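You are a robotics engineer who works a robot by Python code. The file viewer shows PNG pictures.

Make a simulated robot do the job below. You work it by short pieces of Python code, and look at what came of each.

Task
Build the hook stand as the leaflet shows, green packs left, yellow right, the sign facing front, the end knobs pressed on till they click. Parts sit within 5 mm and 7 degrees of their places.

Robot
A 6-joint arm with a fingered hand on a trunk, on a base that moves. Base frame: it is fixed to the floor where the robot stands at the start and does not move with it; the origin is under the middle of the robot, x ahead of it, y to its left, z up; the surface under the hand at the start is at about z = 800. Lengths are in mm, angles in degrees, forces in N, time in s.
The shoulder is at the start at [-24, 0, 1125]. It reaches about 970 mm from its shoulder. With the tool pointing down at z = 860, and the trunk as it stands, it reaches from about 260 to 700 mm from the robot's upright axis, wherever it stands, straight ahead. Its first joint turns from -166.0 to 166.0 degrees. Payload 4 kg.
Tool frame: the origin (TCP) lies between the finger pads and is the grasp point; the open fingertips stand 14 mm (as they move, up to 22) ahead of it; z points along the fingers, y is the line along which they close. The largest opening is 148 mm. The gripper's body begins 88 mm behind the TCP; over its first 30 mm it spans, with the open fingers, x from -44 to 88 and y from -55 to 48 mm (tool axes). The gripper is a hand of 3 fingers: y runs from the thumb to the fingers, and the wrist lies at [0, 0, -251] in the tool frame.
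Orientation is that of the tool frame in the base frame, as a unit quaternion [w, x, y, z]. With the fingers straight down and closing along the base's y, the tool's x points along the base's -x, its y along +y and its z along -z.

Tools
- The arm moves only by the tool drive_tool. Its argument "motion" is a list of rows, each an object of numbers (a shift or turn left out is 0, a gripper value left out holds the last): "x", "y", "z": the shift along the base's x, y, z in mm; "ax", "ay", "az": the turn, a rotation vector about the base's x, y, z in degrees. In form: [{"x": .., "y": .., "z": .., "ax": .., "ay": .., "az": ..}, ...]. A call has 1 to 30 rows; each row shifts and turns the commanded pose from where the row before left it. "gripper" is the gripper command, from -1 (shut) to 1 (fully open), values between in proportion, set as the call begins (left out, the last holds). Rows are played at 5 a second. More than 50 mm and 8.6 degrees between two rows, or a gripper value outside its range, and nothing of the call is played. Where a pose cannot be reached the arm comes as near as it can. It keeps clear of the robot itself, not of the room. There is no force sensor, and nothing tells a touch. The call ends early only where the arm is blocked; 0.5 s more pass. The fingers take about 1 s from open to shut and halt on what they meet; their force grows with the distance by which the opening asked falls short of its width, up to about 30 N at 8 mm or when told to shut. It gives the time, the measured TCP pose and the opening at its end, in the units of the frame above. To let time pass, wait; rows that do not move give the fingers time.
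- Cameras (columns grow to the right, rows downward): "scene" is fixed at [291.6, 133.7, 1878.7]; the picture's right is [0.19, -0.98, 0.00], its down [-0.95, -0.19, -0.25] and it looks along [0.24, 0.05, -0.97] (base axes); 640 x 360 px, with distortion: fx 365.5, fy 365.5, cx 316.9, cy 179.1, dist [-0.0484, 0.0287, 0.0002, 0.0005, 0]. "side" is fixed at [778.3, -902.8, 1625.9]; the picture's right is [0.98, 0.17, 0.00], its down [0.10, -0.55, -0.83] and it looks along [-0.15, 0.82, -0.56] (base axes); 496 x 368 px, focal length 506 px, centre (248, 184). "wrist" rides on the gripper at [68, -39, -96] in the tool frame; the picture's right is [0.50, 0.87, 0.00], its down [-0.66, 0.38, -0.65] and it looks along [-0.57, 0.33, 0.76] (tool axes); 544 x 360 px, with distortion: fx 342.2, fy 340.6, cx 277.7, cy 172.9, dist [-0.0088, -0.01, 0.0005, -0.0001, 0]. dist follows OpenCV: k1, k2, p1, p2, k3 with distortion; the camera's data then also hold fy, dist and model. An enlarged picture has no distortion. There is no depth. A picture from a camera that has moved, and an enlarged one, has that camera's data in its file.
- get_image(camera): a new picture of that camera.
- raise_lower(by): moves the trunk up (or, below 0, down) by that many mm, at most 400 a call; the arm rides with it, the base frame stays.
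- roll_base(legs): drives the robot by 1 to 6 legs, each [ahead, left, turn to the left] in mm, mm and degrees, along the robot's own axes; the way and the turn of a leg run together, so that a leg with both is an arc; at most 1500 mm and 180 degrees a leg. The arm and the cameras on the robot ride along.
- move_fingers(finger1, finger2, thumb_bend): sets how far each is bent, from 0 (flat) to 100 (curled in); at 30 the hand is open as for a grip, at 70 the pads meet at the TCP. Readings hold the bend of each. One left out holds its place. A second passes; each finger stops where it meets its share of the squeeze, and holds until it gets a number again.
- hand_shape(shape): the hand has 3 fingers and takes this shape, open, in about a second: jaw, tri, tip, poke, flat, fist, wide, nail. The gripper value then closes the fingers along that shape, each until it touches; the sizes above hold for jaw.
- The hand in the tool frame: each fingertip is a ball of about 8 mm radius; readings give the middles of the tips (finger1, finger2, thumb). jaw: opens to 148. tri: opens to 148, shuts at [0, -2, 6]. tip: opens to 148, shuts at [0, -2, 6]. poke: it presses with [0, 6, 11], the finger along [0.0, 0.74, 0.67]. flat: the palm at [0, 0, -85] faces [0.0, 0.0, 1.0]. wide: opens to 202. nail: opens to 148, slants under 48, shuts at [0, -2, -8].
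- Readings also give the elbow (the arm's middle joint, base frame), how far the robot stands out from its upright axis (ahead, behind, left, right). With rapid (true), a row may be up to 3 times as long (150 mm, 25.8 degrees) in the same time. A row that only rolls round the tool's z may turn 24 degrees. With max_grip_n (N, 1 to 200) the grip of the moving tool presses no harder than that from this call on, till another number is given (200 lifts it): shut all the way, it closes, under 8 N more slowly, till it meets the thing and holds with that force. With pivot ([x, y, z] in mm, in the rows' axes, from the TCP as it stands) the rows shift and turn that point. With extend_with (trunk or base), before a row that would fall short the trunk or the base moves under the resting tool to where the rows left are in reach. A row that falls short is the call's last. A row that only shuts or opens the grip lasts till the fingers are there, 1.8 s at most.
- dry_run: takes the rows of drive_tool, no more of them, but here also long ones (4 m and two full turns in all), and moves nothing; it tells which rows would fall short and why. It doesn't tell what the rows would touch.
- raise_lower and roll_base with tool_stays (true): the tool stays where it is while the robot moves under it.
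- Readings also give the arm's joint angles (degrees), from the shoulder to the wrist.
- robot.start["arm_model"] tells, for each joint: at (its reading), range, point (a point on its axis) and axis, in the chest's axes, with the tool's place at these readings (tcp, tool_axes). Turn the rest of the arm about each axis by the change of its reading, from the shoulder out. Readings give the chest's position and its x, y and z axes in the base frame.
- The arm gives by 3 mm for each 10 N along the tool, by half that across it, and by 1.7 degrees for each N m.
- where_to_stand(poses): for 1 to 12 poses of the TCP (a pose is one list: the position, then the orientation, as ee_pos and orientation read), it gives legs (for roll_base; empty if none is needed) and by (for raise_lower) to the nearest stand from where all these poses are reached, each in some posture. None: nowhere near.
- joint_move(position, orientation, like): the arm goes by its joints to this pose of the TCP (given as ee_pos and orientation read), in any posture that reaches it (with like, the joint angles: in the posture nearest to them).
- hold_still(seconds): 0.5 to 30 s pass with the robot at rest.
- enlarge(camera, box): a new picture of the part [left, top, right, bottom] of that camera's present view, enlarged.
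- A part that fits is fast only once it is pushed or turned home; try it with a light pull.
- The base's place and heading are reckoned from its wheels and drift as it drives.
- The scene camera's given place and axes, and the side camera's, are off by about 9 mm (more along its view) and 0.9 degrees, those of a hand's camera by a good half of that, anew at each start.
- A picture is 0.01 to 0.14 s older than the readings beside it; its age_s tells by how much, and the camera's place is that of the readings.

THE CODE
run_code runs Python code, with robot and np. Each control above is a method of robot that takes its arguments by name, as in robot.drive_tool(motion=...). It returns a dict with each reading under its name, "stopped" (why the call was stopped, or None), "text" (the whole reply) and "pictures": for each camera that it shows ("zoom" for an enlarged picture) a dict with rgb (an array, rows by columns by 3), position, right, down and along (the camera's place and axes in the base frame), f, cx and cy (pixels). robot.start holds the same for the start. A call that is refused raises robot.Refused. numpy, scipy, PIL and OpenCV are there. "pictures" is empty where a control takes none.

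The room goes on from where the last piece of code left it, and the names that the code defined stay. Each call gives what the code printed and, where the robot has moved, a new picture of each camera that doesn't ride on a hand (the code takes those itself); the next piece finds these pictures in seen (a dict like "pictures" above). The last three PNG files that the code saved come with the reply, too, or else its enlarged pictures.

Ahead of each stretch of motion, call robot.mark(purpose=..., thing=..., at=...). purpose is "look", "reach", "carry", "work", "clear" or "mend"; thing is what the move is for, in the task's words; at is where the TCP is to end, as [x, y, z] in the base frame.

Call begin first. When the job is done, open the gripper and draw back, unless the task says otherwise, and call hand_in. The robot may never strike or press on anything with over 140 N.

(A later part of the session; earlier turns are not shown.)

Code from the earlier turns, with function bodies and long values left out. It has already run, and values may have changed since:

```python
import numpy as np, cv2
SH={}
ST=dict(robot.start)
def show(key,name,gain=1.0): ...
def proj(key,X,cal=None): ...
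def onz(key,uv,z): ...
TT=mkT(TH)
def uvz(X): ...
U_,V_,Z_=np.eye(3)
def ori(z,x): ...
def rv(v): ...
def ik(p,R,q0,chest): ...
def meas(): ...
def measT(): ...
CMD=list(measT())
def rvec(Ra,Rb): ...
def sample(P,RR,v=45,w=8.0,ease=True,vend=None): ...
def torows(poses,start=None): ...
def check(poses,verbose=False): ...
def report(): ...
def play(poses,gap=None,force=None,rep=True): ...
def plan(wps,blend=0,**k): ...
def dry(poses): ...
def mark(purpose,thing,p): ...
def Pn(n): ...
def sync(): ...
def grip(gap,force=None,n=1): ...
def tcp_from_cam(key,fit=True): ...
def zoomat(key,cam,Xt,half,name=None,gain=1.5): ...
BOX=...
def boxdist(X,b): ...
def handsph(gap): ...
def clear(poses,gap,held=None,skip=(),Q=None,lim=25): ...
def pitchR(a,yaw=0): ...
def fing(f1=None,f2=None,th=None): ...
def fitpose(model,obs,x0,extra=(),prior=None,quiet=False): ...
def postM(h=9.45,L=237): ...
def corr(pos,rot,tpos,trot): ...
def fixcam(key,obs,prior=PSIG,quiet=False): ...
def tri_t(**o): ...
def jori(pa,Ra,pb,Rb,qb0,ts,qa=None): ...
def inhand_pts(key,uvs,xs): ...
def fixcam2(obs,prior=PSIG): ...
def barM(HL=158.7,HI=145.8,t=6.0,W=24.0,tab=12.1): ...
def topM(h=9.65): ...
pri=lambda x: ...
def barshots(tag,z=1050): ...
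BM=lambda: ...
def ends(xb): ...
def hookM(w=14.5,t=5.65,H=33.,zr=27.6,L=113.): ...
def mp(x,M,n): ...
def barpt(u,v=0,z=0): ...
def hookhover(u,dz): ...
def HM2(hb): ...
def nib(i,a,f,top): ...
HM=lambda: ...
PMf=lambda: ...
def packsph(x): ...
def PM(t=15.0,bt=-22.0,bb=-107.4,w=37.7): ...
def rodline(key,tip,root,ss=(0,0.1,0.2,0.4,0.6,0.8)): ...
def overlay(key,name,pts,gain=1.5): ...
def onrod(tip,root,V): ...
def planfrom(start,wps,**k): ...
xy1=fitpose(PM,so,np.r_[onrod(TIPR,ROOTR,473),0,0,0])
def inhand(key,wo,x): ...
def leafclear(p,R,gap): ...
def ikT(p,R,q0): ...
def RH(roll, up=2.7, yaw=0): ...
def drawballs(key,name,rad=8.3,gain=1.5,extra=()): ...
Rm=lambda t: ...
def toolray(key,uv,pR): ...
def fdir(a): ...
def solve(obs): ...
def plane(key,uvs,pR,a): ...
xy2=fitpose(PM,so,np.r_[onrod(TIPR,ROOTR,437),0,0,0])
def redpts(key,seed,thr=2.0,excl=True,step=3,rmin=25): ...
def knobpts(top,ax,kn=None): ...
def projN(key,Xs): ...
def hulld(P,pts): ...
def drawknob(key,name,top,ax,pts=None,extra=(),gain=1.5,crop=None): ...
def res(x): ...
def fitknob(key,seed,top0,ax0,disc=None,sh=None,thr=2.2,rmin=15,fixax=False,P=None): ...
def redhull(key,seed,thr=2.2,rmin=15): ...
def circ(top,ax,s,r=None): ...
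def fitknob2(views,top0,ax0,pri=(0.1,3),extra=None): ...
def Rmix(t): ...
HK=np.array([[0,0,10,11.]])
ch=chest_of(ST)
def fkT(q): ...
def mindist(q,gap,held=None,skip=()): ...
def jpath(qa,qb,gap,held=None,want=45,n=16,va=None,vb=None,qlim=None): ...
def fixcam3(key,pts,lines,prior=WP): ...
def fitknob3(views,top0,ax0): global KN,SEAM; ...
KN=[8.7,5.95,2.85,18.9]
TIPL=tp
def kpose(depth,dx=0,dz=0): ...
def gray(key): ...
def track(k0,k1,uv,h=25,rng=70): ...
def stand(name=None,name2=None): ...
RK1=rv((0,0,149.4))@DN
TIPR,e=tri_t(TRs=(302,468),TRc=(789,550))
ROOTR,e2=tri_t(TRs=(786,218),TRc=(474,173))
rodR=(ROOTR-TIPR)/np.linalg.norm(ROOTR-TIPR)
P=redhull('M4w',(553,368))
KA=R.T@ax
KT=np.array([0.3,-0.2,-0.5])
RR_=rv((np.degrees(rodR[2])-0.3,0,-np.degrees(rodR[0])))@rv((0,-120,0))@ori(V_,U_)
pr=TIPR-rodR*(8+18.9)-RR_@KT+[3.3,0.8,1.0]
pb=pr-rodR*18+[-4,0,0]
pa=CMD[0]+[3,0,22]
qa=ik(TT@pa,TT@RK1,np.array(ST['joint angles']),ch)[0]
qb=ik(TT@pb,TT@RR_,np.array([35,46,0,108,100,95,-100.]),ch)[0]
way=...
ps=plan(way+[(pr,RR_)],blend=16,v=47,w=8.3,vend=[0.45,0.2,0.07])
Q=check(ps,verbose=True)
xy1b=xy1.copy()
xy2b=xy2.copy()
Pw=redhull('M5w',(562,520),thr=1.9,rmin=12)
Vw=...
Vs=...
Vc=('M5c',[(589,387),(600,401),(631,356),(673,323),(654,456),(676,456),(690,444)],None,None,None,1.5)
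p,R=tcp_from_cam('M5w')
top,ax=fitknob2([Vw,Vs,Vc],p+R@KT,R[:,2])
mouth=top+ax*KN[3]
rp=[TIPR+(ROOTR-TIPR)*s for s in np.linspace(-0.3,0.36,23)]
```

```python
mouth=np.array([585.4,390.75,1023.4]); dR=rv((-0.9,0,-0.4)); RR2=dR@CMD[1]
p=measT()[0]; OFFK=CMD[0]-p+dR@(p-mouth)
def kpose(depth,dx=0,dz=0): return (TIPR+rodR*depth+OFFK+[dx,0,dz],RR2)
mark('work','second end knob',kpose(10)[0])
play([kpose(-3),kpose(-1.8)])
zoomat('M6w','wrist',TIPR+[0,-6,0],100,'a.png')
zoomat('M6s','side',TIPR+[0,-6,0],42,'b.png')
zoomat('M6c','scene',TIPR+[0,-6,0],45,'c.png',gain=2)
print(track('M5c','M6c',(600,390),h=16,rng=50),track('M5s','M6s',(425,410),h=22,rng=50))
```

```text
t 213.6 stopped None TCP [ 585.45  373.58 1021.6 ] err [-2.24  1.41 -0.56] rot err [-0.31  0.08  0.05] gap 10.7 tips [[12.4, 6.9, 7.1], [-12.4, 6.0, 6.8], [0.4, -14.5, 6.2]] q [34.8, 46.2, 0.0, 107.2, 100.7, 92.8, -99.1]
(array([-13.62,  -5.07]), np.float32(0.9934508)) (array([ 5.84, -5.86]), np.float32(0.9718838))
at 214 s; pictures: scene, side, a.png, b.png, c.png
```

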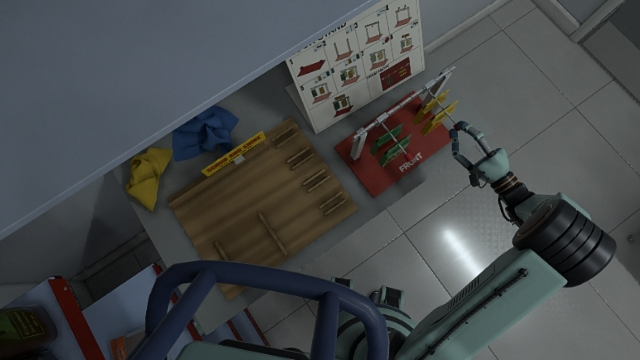

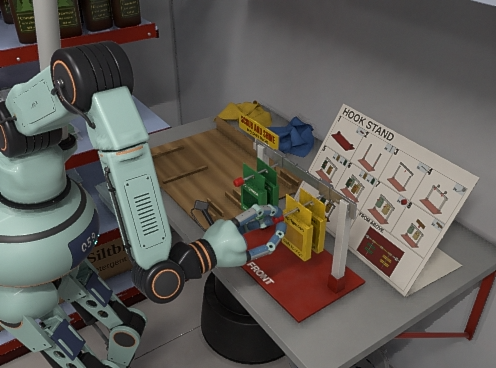

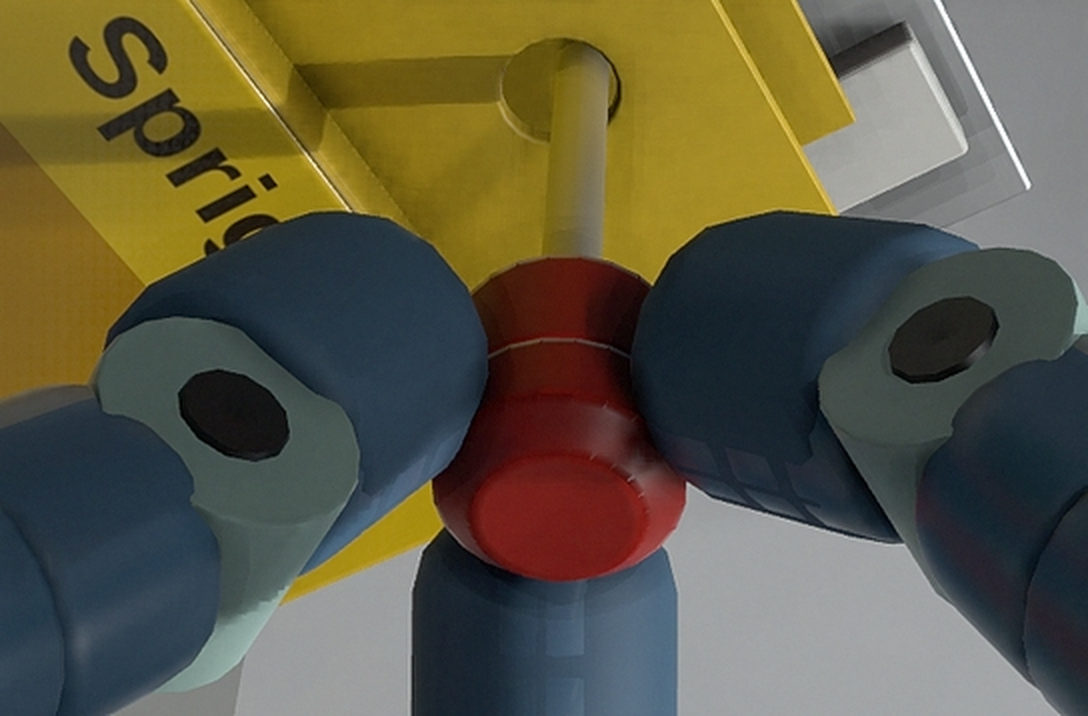

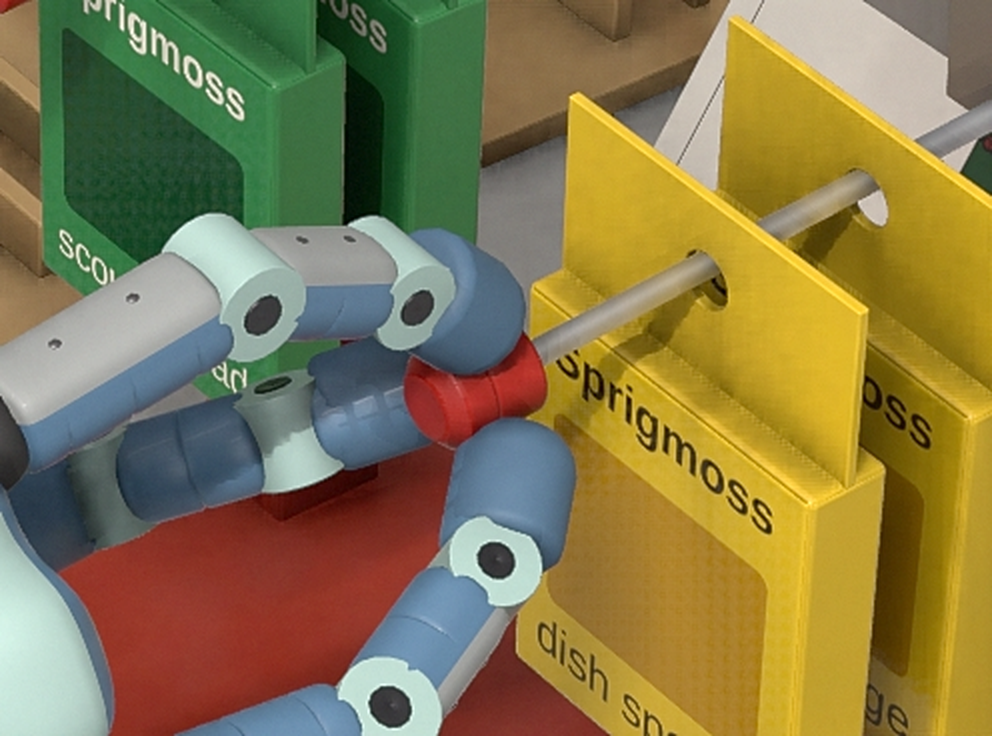

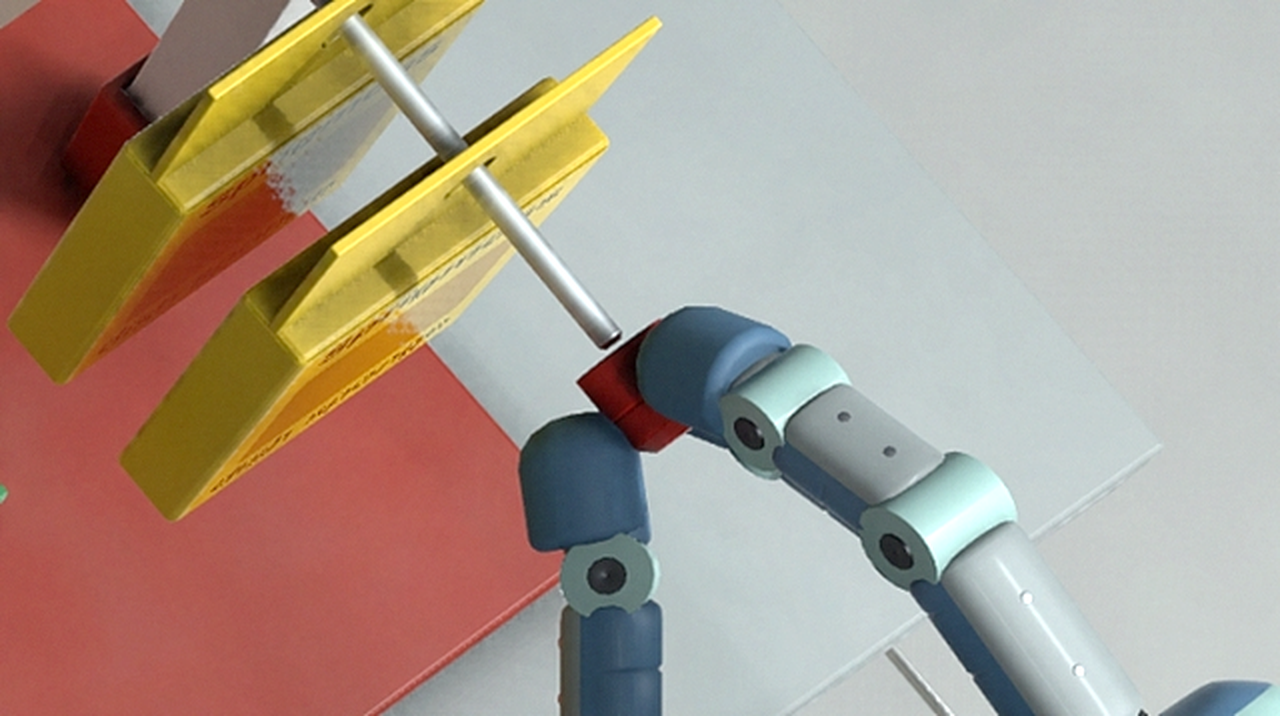

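```python
t=fixcam3('M6w',[(mp(xy2b,PM(),'hf'),(560,89),0.5),(mp(xy1b,PM(),'TR'),(854,122),0.7)],[(TIPR,ROOTR,(581,80),0.15),(TIPR,ROOTR,(572,252),0.1)])
Pw=redhull('M6w',(560,520),thr=1.9,rmin=12)
Vw=('M6w',Pw,[(472,515),(647,517),(560,453),(498,472),(620,472),(560,579)],[(556,396),(500,408),(612,409)],[(556,340),(497,353),(620,351)],1)
Vs=('M6s',[(405,394),(416,421),(446,443),(547,380),(543,360),(530,337),(545,399)],[(406,394),(417,379),(435,390),(447,418),(438,436)],None,[(489,378),(497,394),(501,412)],1.5)
Vc=('M6c',[(576,382),(587,396),(618,350),(659,319),(641,451),(662,451),(680,436)],None,None,None,1.5)
p,R=tcp_from_cam('M6w')
top,ax=fitknob2([Vw,Vs,Vc],p+R@KT,R[:,2]); print('in tool',R.T@(top-p),(R.T@ax).round(3).tolist(),ax.round(3).tolist())
mouth=top+ax*KN[3]; print('mouth',mouth,'rod there',onrod(TIPR,ROOTR,mouth[1]))
for vs in ([Vw,Vs],[Vw,Vc],[Vs,Vc]):
    t_,a_=fitknob2(vs,top,ax,pri=(0.1,60)); m_=t_+a_*KN[3]; print([v[0] for v in vs],m_-onrod(TIPR,ROOTR,m_[1]))
drawknob('M6w','a.png',top,ax,Pw,extra=rp,crop=300); drawknob('M6s','b.png',top,ax,None,extra=rp,crop=150); drawknob('M6c','c.png',top,ax,None,extra=rp,crop=200,gain=2)
```

```text
camfix [-2.3  -1.   -0.99  0.15  0.12 -0.01] [ 0.2  0.2  1.1 -0.4  1.1 -0.8 -0.1  0.3]
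TCP fit [ 583.51  373.55 1021.89] fit-CMD [-4.18  1.38 -0.27]
top [ 584.85  373.93 1022.01] axis [-0.02  1.    0.06] res 0.93 sd [0.05 0.07 0.07 0.01 0.01]
in tool [-0.58  1.21  0.38] [0.032, -0.01, 0.999] [-0.024, 0.998, 0.061]
mouth [ 584.4   392.79 1023.17] rod there [ 584.73  392.79 1022.95]
top [ 584.96  374.14 1021.89] axis [-0.02  1.    0.07] res 0.73 sd [0.05 0.06 0.06 0.01 0.01]
['M6w', 'M6s'] [-0.09  0.    0.29]
top [ 584.47  373.39 1022.18] axis [-0.02  1.    0.06] res 0.47 sd [0.07 0.08 0.06 0.01 0.01]
['M6w', 'M6c'] [-0.66  0.    0.44]
top [ 584.45  374.49 1021.38] axis [-0.02  1.    0.07] res 2.42 sd [0.2  0.16 0.22 0.01 0.01]
['M6s', 'M6c'] [-0.61  0.   -0.18]
at 214 s; pictures: a.png, b.png, c.png
```

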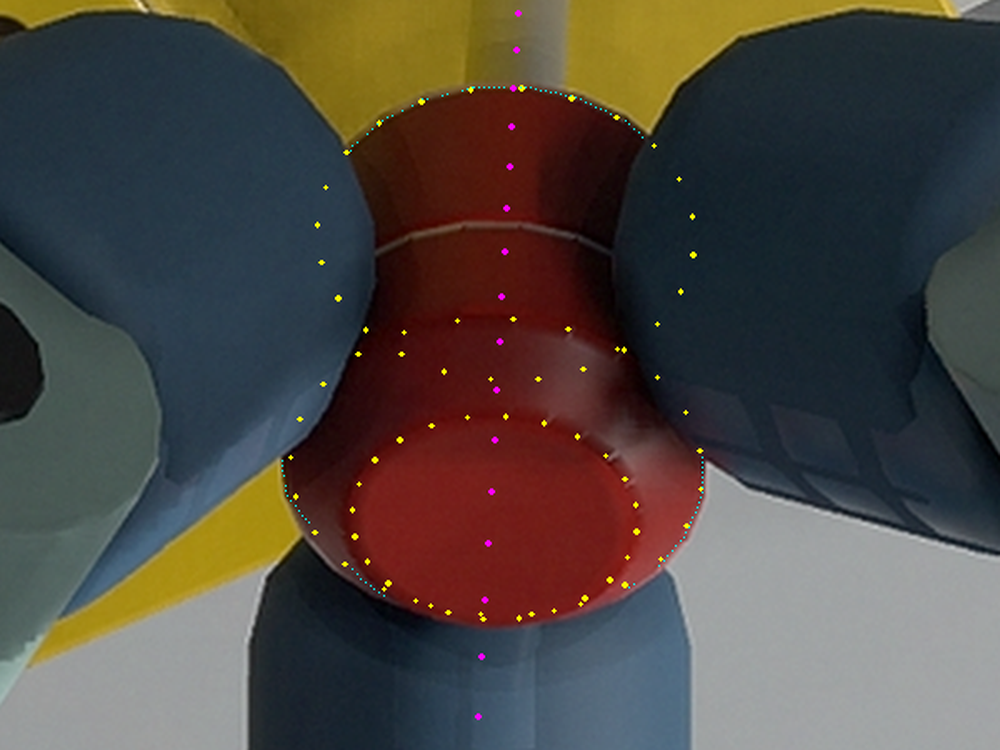

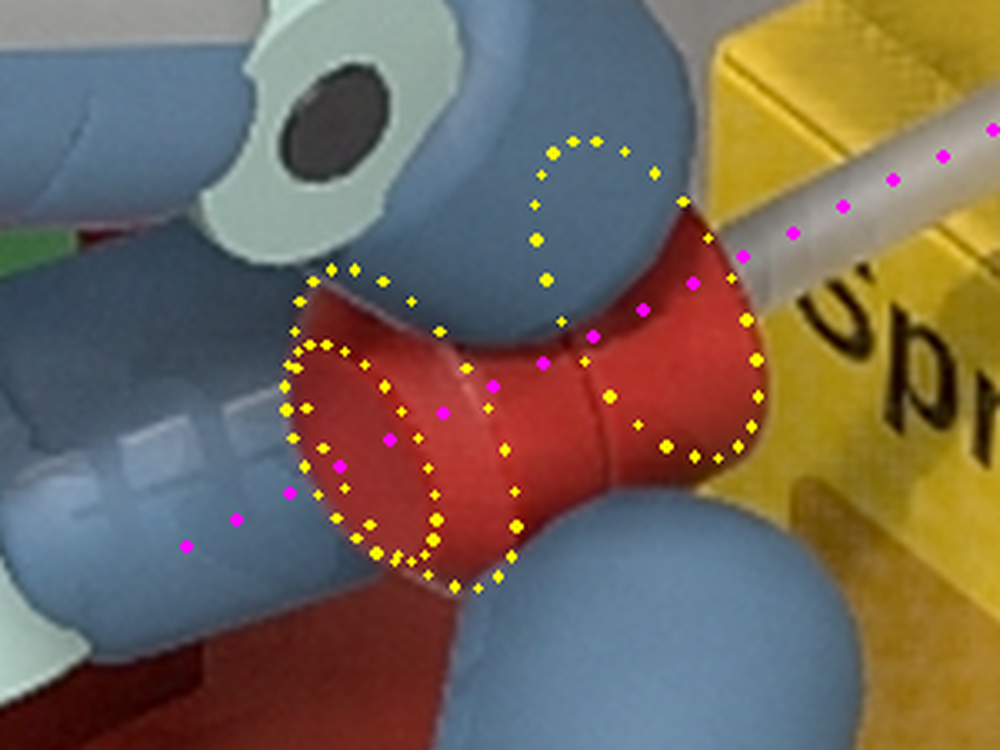

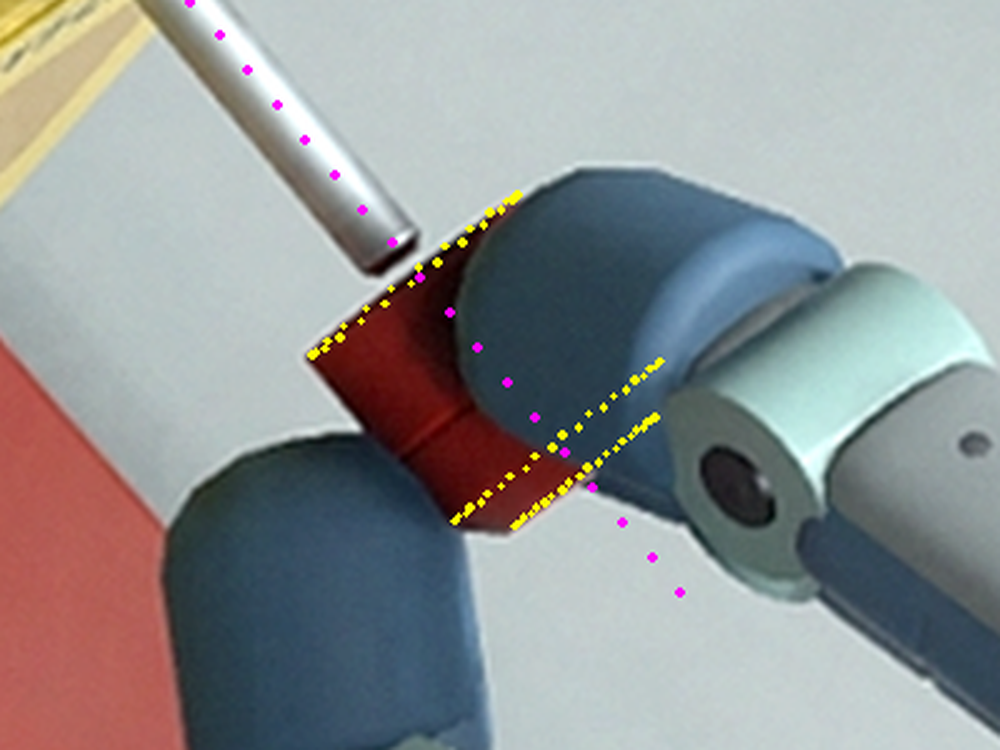

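```python
play([kpose(0,0.35,-0.1),kpose(2,0.35,-0.1),kpose(4.5,0.35,-0.1),kpose(7,0.35,-0.1),kpose(9,0.35,-0.1)])
zoomat('M7c','scene',TIPR+[0,-6,0],45,'c.png',gain=2); zoomat('M7s','side',TIPR+[0,-6,0],42,'b.png')
def relR(k):
    d,m=track('M6c',k,(586,385),h=13,rng=110); d2,m2=track('M6c',k,(475,178),h=25,rng=70); u=np.array([-0.634,-0.774])
    s=np.linalg.norm(proj('M6c',TT@(TIPR+rodR*5))-proj('M6c',TT@(TIPR-rodR*5)))/10
    print(k,d.round(1),round(m,2),d2.round(1),round(m2,2),'depth',(-2.35+(d-d2)@u/s).round(2),'rod shift',(d2@u/s).round(2))
relR('M7c')
```

```text
t 215.1 stopped None TCP [ 586.51  384.95 1023.5 ] err [-1.47  2.    0.77] rot err [-0.31  0.08  0.05] gap 10.7 tips [[12.4, 6.9, 7.1], [-12.4, 6.0, 6.8], [0.4, -14.5, 6.2]] q [33.6, 46.2, 0.0, 106.6, 101.7, 92.2, -98.7]
M7c [-32.  -47.9] 1.0 [ -6.8 -13.2] 0.99 depth 5.29 rod shift 2.59
at 215 s; pictures: scene, side, c.png, b.png
```

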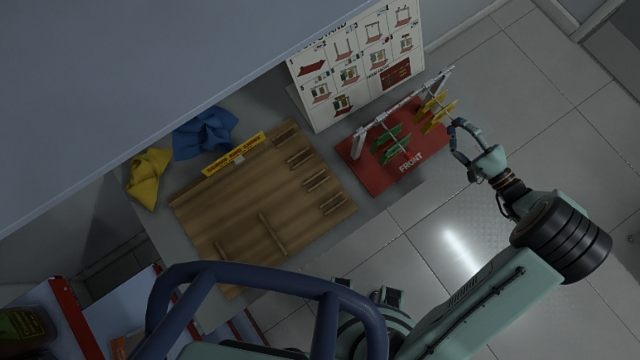

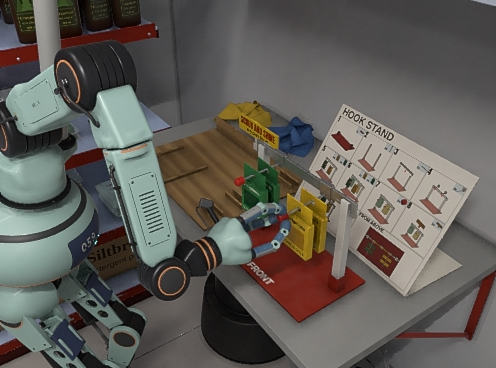

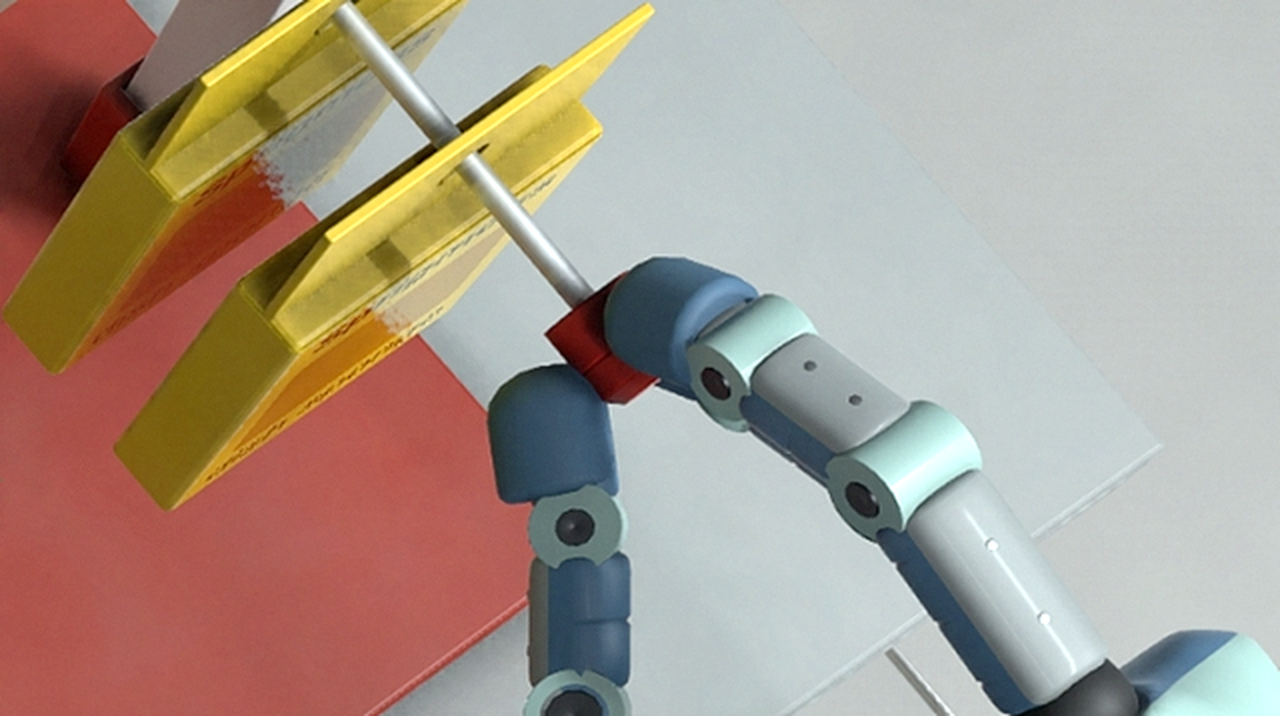

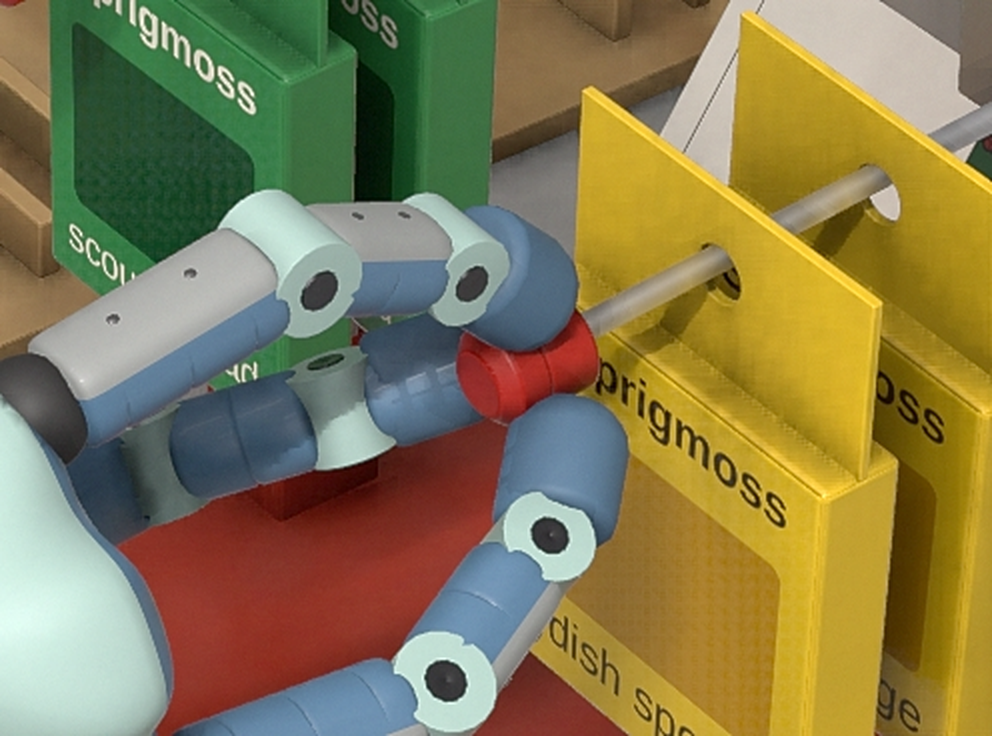

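```python
play([kpose(11.5,0.35,0.6),kpose(14,0.35,1.2),kpose(17,0.35,1.8),kpose(20,0.35,2.0),kpose(22.5,0.35,1.9),kpose(24.3,0.35,1.7),kpose(24.3,0.35,1.7)])
zoomat('M8c','scene',TIPR+[0,-6,0],45,'c.png',gain=2); zoomat('M8s','side',TIPR+[0,-6,0],42,'b.png'); zoomat('M8w','wrist',TIPR+[0,13,0],100,'a.png')
relR('M8c'); o=stand()
```

```text
t 217.0 stopped None TCP [ 587.42  396.31 1025.5 ] err [-0.46 -1.91  0.02] rot err [-0.21  0.17 -0.22] gap 10.3 tips [[13.8, 7.0, 6.9], [-11.0, 6.8, 6.2], [0.0, -13.7, 5.9]] q [32.3, 45.9, 0.0, 106.4, 103.0, 91.4, -98.2]
M8c [-53.6 -84.2] 0.99 [-17.5 -35.2] 0.98 depth 8.51 rod shift 6.83
baseFR px [-26.1  20.8] 0.68 | baseBR px [-22.7   0.2] 0.78 | postR [-1.8  4.5 -1.5] 0.64 | postL [0.1 3.7 0.2] 0.97 | clipL [ 0.2  4.2 -0.1] 0.92 | clipR [0.2 4.7 0.3] 0.89 | G1 [0.  3.3 1.5] 0.84 | G2 [0.7 3.8 1.2] 0.96 | Y1 [-0.8  3.5  2.2] 0.74 | Y2 [0.6 4.5 1.1] 0.98 | tipR [ 0.4 17.3  3.5] 0.37 |
at 217 s; pictures: scene, side, c.png, b.png, a.png
```

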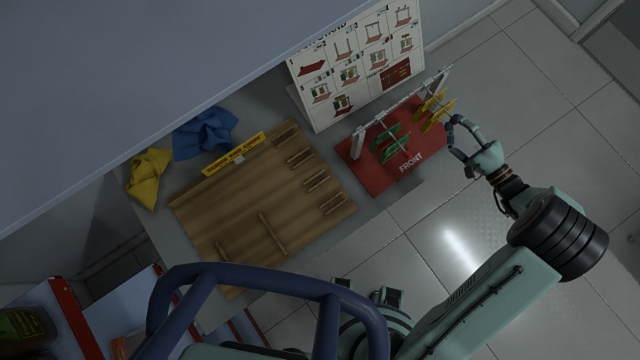

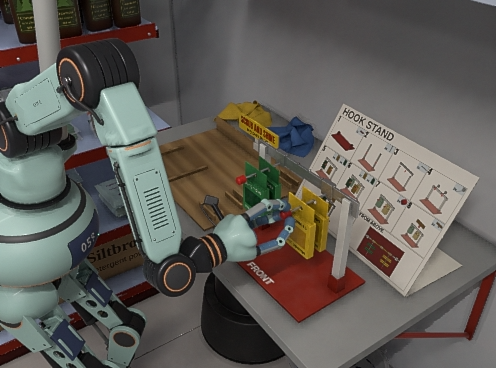

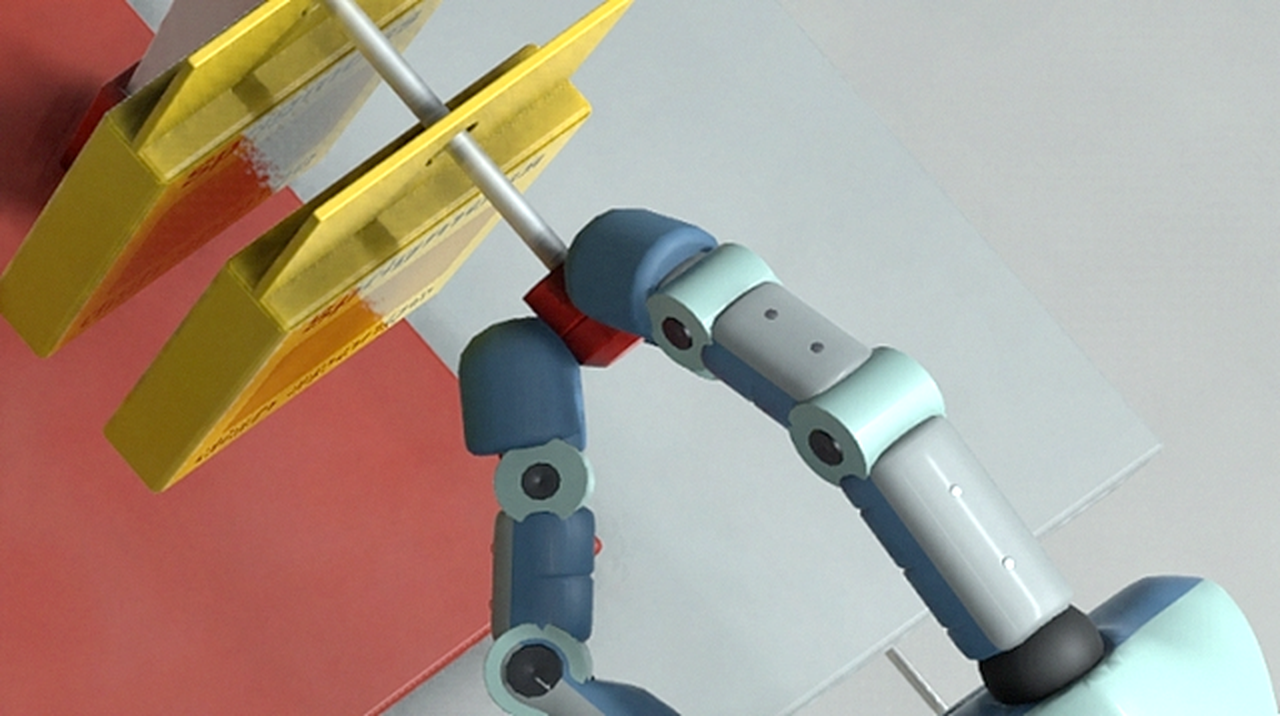

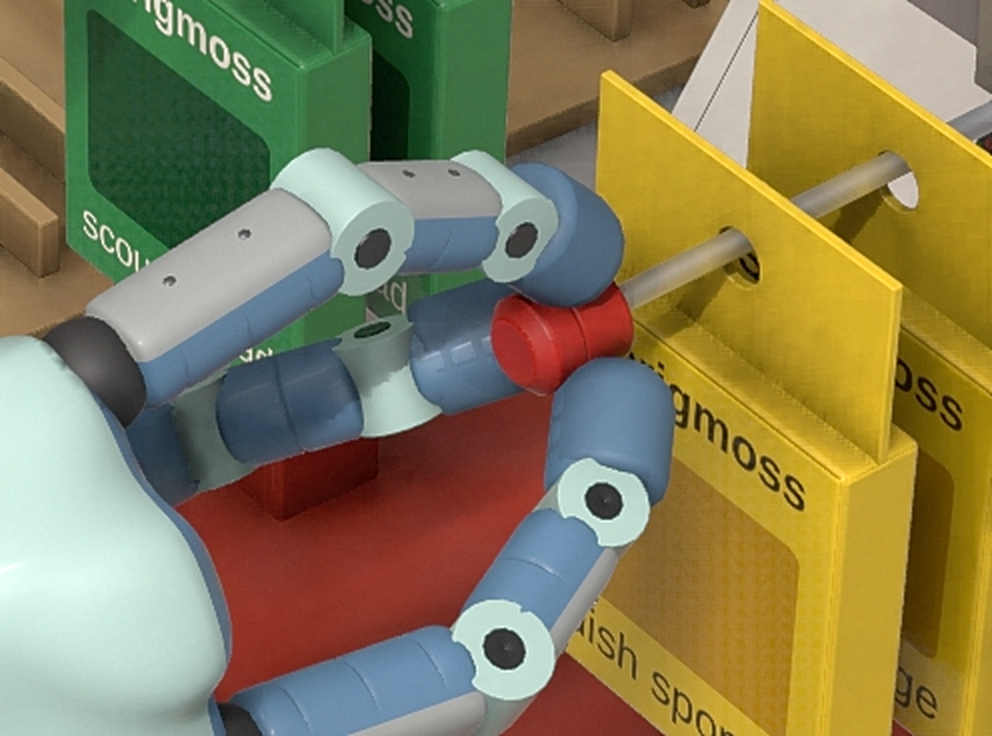

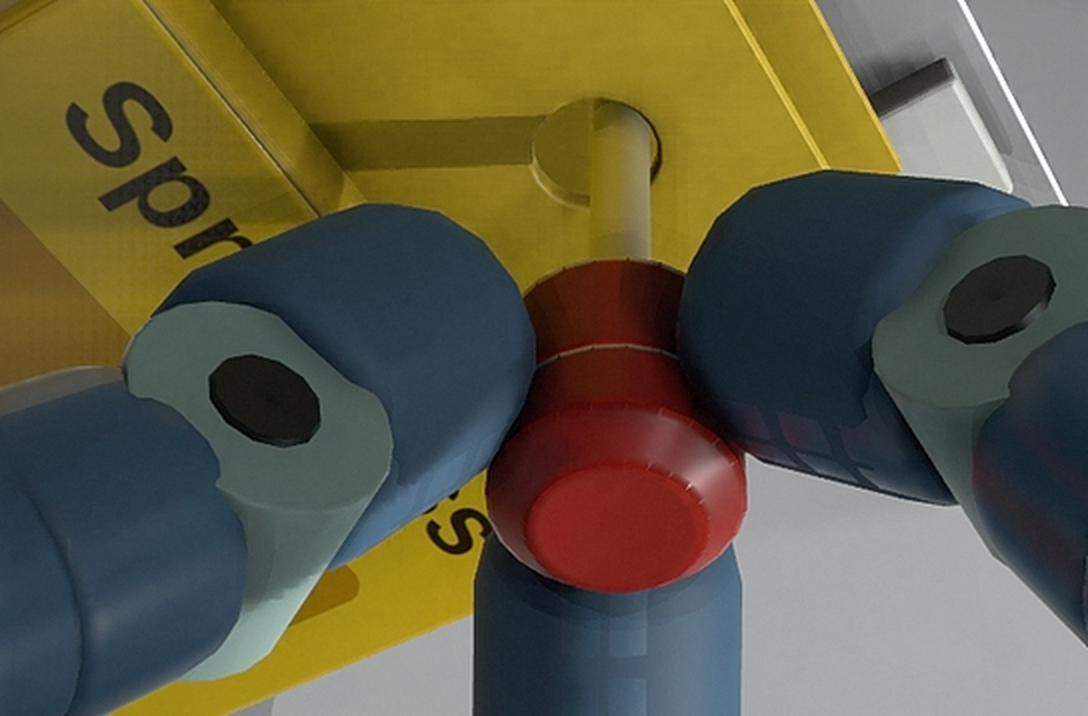

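```python
zoomat('XRc','scene',TIPR+[0,50,3],54,'a.png',gain=2); zoomat('XLc','scene',TIPL+[0,52,3],54,'b.png',gain=2)
```

```text
at 217 s; pictures: a.png, b.png
```

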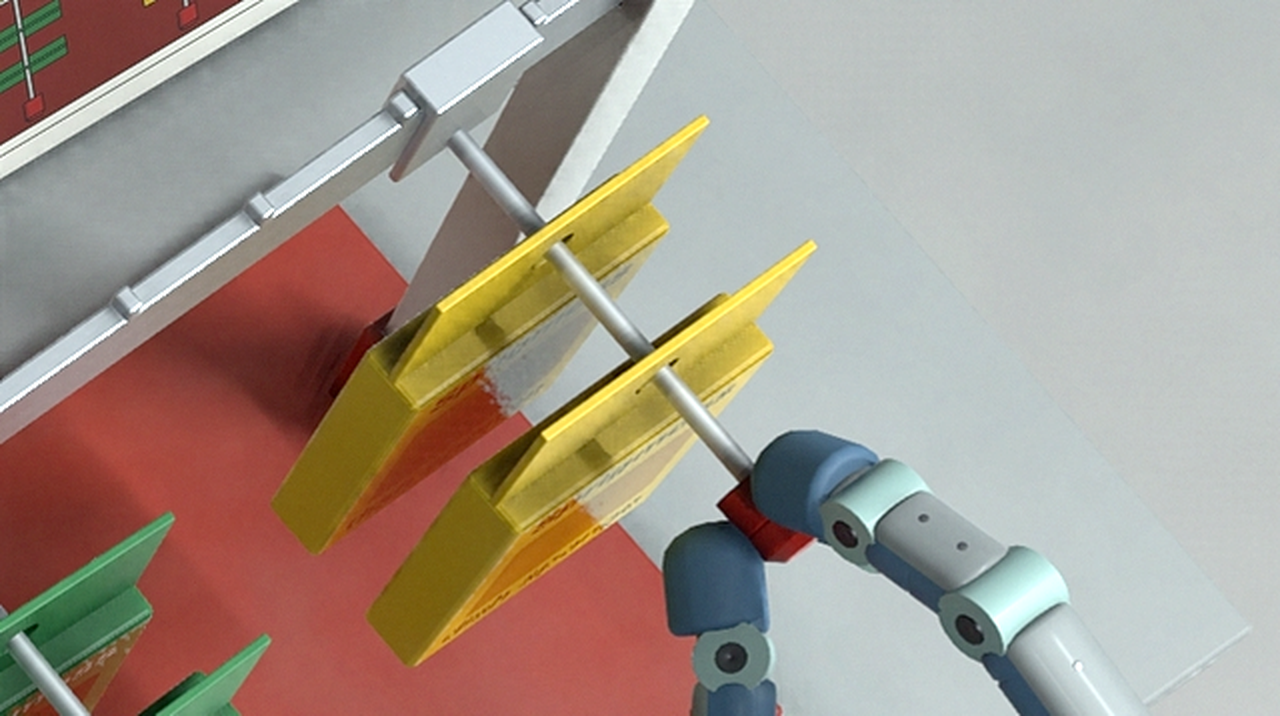

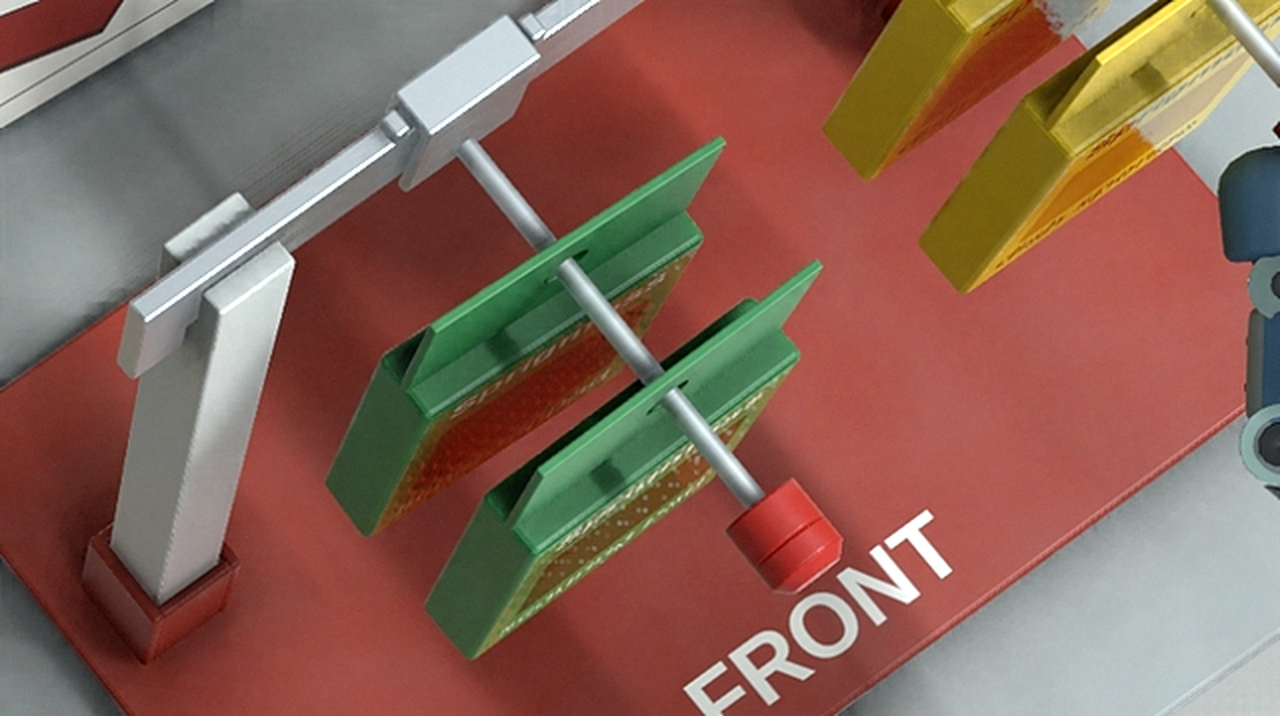

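```python
def oz(k,uv,z): return uvz(onz(k,uv,z))
rL=oz('XLc',(463,147),1029.7); mL=(oz('XLc',(725,529),1026.6)+oz('XLc',(793,478),1026.6))/2; cL=oz('XLc',(725,529),1026.6); tL=oz('XLc',(772,590),1026.2)
rR=oz('XRc',(454,138),1029.7); cR=oz('XRc',(717,502),1026.6); tR=oz('XRc',(767,561),1026.2)
print('L',rL,mL,cL,rL[1]-cL[1],rL[1]-mL[1],rL[1]-tL[1]); print('R',rR,cR,rR[1]-cR[1],rR[1]-tR[1])
print('free length before: L',oz('TLc',(484,194),1029.4)[1]-oz('TLc',(806,589),1026)[1],'R',oz('TRc',(474,173),1029.7)[1]-oz('TRc',(789,550),1023.1)[1])
for k,uv in (('XLc',(402,188)),('XRc',(393,180))): print(oz(k,uv,1024.5))
```

```text
L [ 433.48  506.45 1029.7 ] [ 435.33  408.26 1026.6 ] [ 426.15  408.05 1026.6 ] 98.39121796857569 98.18771840197127 114.3692567050108
R [ 583.69  508.32 1029.7 ] [ 575.81  409.92 1026.6 ] 98.3912212900284 114.9015731375892
free length before: L 107.7314524037584 R 106.46720473271773
[ 419.21  507.99 1024.5 ]
[ 569.39  509.69 1024.5 ]
at 217 s; pictures: none, as the robot has not moved
```

```python
mark('work','second end knob',kpose(9)[0])
play([kpose(20.5,0.35,1.9),kpose(16.5,0.35,1.2),kpose(12.5,0.35,0.2),kpose(10,0.35,-0.4),kpose(8.8,0.35,-0.6)])
zoomat('M9c','scene',TIPR+[0,-6,0],45,'c.png',gain=2); zoomat('M9s','side',TIPR+[0,-6,0],42,'b.png')
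relR('M8c'); relR('M9c'); o=stand()
```

```text
t 218.4 stopped None TCP [ 587.13  384.3  1023.8 ] err [-0.85  1.54  1.58] rot err [-0.2   0.06 -0.1 ] gap 10.8 tips [[13.9, 7.2, 7.5], [-11.2, 7.6, 7.3], [0.0, -13.9, 7.2]] q [33.6, 46.1, 0.0, 106.7, 101.8, 92.3, -98.6]
M8c [-53.6 -84.2] 0.99 [-17.5 -35.2] 0.98 depth 8.51 rod shift 6.83
M9c [-32.8 -47.7] 0.99 [5.5 0.1] 0.98 depth 8.58 rod shift -0.64
baseFR px [-3.4 45. ] 0.67 | baseBR px [6.3 6.9] 0.84 | postR [-0.2 -3.  -0.1] 0.95 | postL [-0.2 -2.8 -0.2] 0.96 | clipL [ 0.2 -3.  -0.1] 0.92 | clipR [-0.3 -3.2  0.7] 0.87 | G1 [-0.  -2.8 -0.3] 0.87 | G2 [ 0.2 -2.5 -1.1] 0.96 | Y1 [ 0.9 -2.7 -0.4] 0.88 | Y2 [ 0.2 -3.2  0.2] 0.98 | tipR [-0.8 14.5  0.7] 0.6 |
at 218 s; pictures: scene, side, c.png, b.png
```

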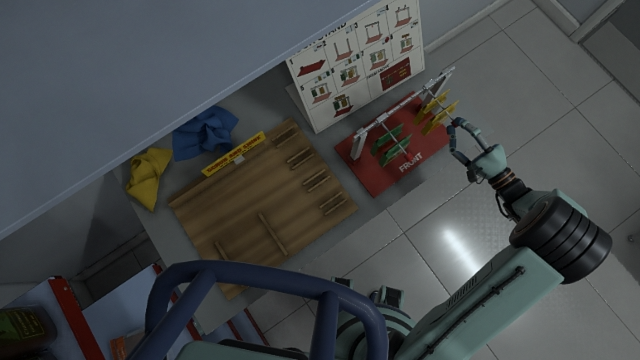

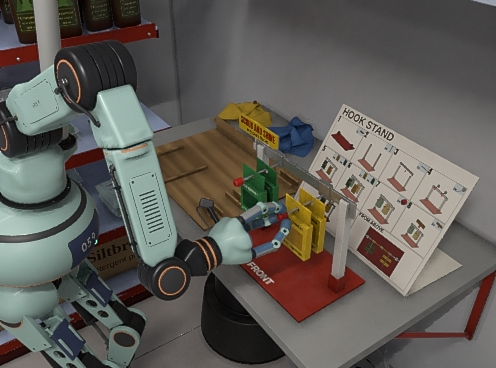

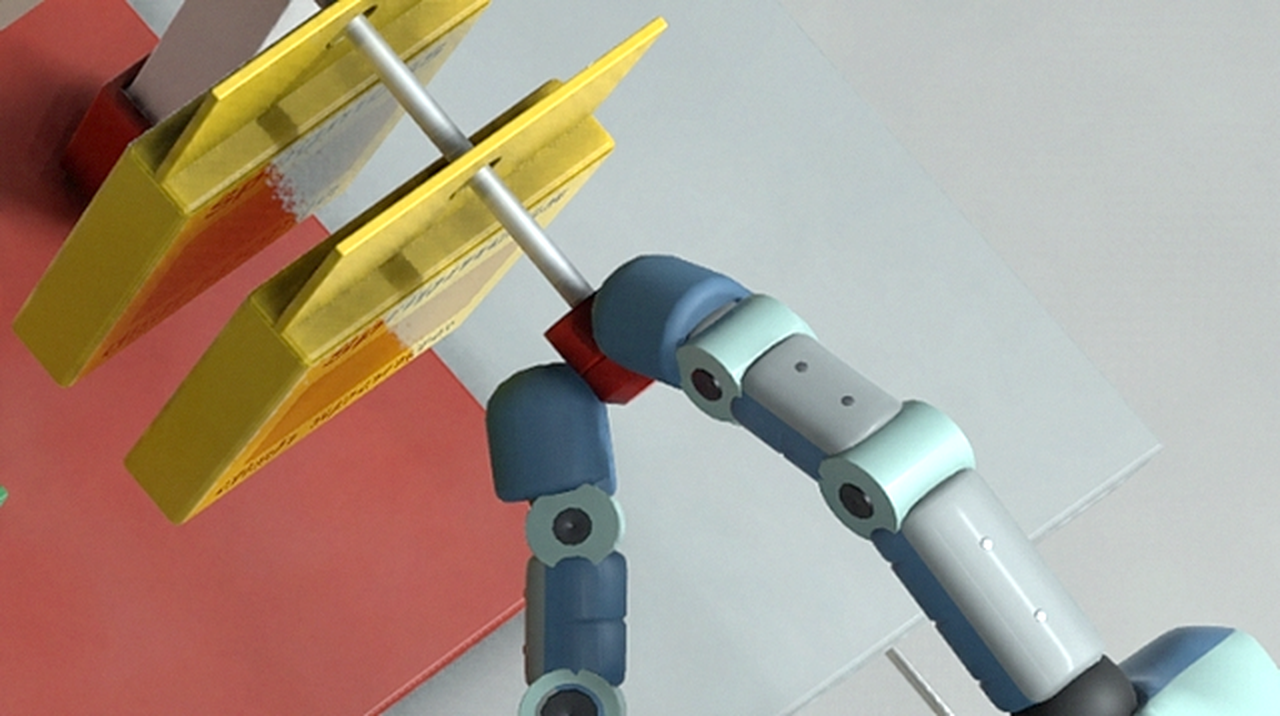

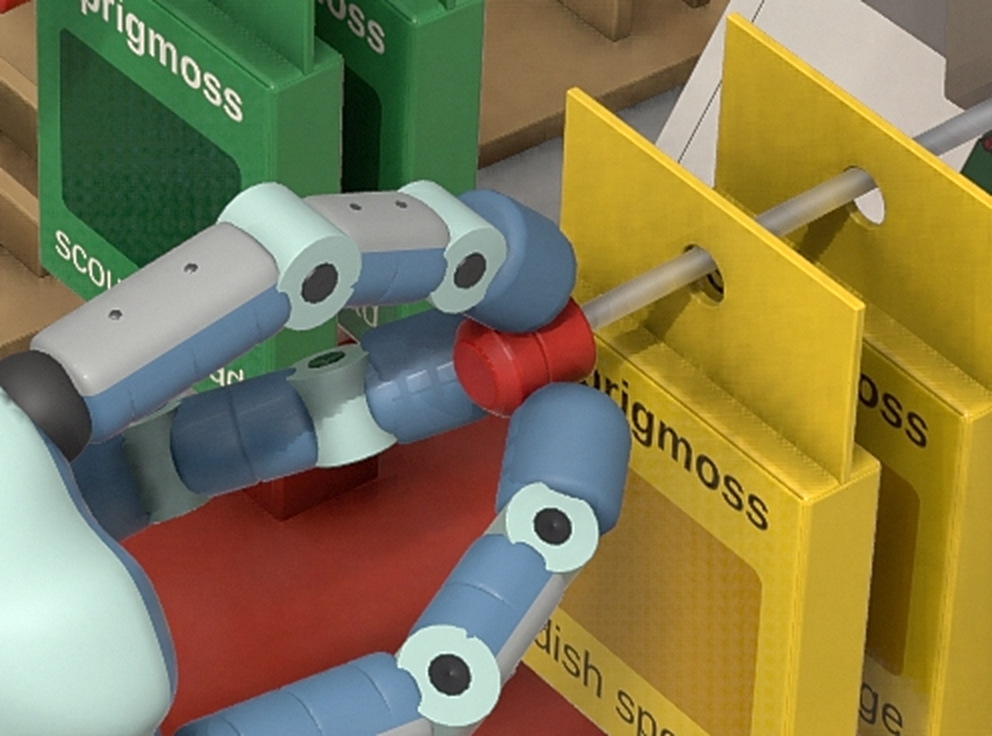

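```python
play([kpose(7.2,0.35,-1.0)])
zoomat('MAc','scene',TIPR+[0,-6,0],45,None,gain=2); relR('MAc'); o=stand()
show('G0s','a.png',gain=1.5); show('G0c','b.png',gain=2)
print([k for k in SH if not k.startswith('_')])
```

```text
t 218.8 stopped None TCP [ 586.89  383.24 1022.8 ] err [-1.1   2.09  1.08] rot err [-0.18  0.14 -0.02] gap 11.0 tips [[13.9, 7.2, 7.5], [-11.6, 8.1, 7.1], [0.0, -13.9, 7.2]] q [33.7, 46.3, 0.0, 106.6, 101.7, 92.3, -98.6]
MAc [-32.1 -46.1] 1.0 [6.  1.7] 0.99 depth 8.56 rod shift -0.92
baseFR px [-39.6 -45. ] 0.7 | baseBR px [7.4 7.5] 0.83 | postR [-0.1 -3.3 -0.1] 0.96 | postL [-0.2 -3.  -0.2] 0.95 | clipL [ 0.1 -3.2 -0. ] 0.92 | clipR [-0.2 -3.5  0.4] 0.88 | G1 [-0.2 -3.  -0.3] 0.86 | G2 [-0.  -2.9 -0.9] 0.95 | Y1 [ 0.9 -3.  -0.7] 0.88 | Y2 [ 0.2 -3.3  0. ] 0.98 | tipR [-0.5 13.7  0.5] 0.57 | 
['hand_s', 'hand_c', 'w0z', 'S1', 'S2', 'S3', 'S4', 'C1', 'C2', 'C3', 'C4', 'W1', 'W2', 'W3', 'Sf', 'Cf', 'Stop', 'L1', 'L2', 'sockL', 'hand_s1', 'W4', 'hand_c1', 'W5', 'W6', 'W7', 'W8', 'hs2', 'W9', 'W10', 'W11', 'W12', 'hs3', 'W13', 'W14', 'W15', 'hs4', 'sockR', 'sockRs', 'sockLs', 'W16', 'S1b', 'W17', 'W18', 'W19', 'W20', 'W21', 'S1c', 'W22', 'S1d', 'W23', 'W24', 'W25', 'W26', 'W27', 'S1e', 'W28', 'P1w', 'P1s', 'P1st', 'P1ct', 'P1c', 'P2w', 'P2s', 'P2ct', 'P3w', 'P3s', 'P4w', 'P4st', 'P4ct', 'P5st', 'P5ct', 'S1f', 'C2f', 'W30', 'W31', 'W32', 'W33', 'W34', 'Q1w', 'Q1s', 'Q1st', 'Q1ct', 'Q2w', 'Q2s', 'Q2ct', 'Q3w', 'Q3s', 'Q4w', 'Q4s', 'Q5w', 'Q5s', 'Q6s', 'Q7st', 'Q7ct', 'S1g', 'Ssg', 'W40', 'W41', 'W42', 'W43', 'S43', 'W44', 'W45', 'W46', 'W47', 'B1w', 'B1sL', 'B1sR', 'B1cL', 'B1cR', 'B2cL', 'B2cR', 'B2sR', 'B2sL', 'B2w', 'B3cL', 'B3cR', 'B3sR', 'B3sL', 'B3w', 'B4cL', 'B4cR', 'B4sR', 'B5cL', 'B5cR', 'B5sR', 'B5sL', 'H0s', 'H0c', 'W50', 'W51', 'W52', 'W53',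 'W54', 'S54', 'K1w', 'K1s', 'K1c', 'K1w2', 'K1w3', 'K2w', 'K2s', 'K2w2', 'K3w', 'K3s', 'K4w', 'K4s', 'W60', 'W61', 'W62', 'L1w', 'L1s', 'L1w2', 'L2w', 'L2s', 'L2w2', 'L3w', 'L3s', 's1', 'w1', 's2', 'hs', 'TLs', 'TLc', 'TRc', 'TRs', 'P3c', 'P4s', 'P5w', 'P5s', 'P5c', 'P6w', 'P6s', 'Q1c', 'Q2c', 'Q3c', 'Q5c', 'R1w', 'R1s', 'R1c', 'R2w', 'R2s', 'R3w', 'R3s', 'R3c', 'R5w', 'R5s', 'R5c', 'LEs', 'LEc', 'T1w', 'T1s', 'T1c', 'T2w', 'T2s', 'T3w', 'T3s', 'T3c', 'T5w', 'T5s', 'T5c', 'K2c', 'N1w', 'N1s', 'N1c', 'N1f', 'N2w', 'N2f', 'N3w', 'N4w', 'N5w', 'N5s', 'N5c', 'N6w', 'N6s', 'N6c', 'B0c', 'B0s', 'N7w', 'N7s', 'N7c', 'B1c', 'B1s', 'N8w', 'N8s', 'N8c', 'N9w', 'N9s', 'N9c', 'NAw', 'NAs', 'NAc', 'NBw', 'NBs', 'NBc', 'NCc', 'NDc', 'M1w', 'M1s', 'M2w', 'M2s', 'M4w', 'G0s', 'G0c', 'M5w', 'M5s', 'M5c', 'M6w', 'M6s', 'M6c', 'M7c', 'M7s', 'M8c', 'M8s', 'M8w', 'XRc', 'XLc', 'M9c', 'M9s', 'MAc']
at 219 s; pictures: scene, side, a.png, b.png
```

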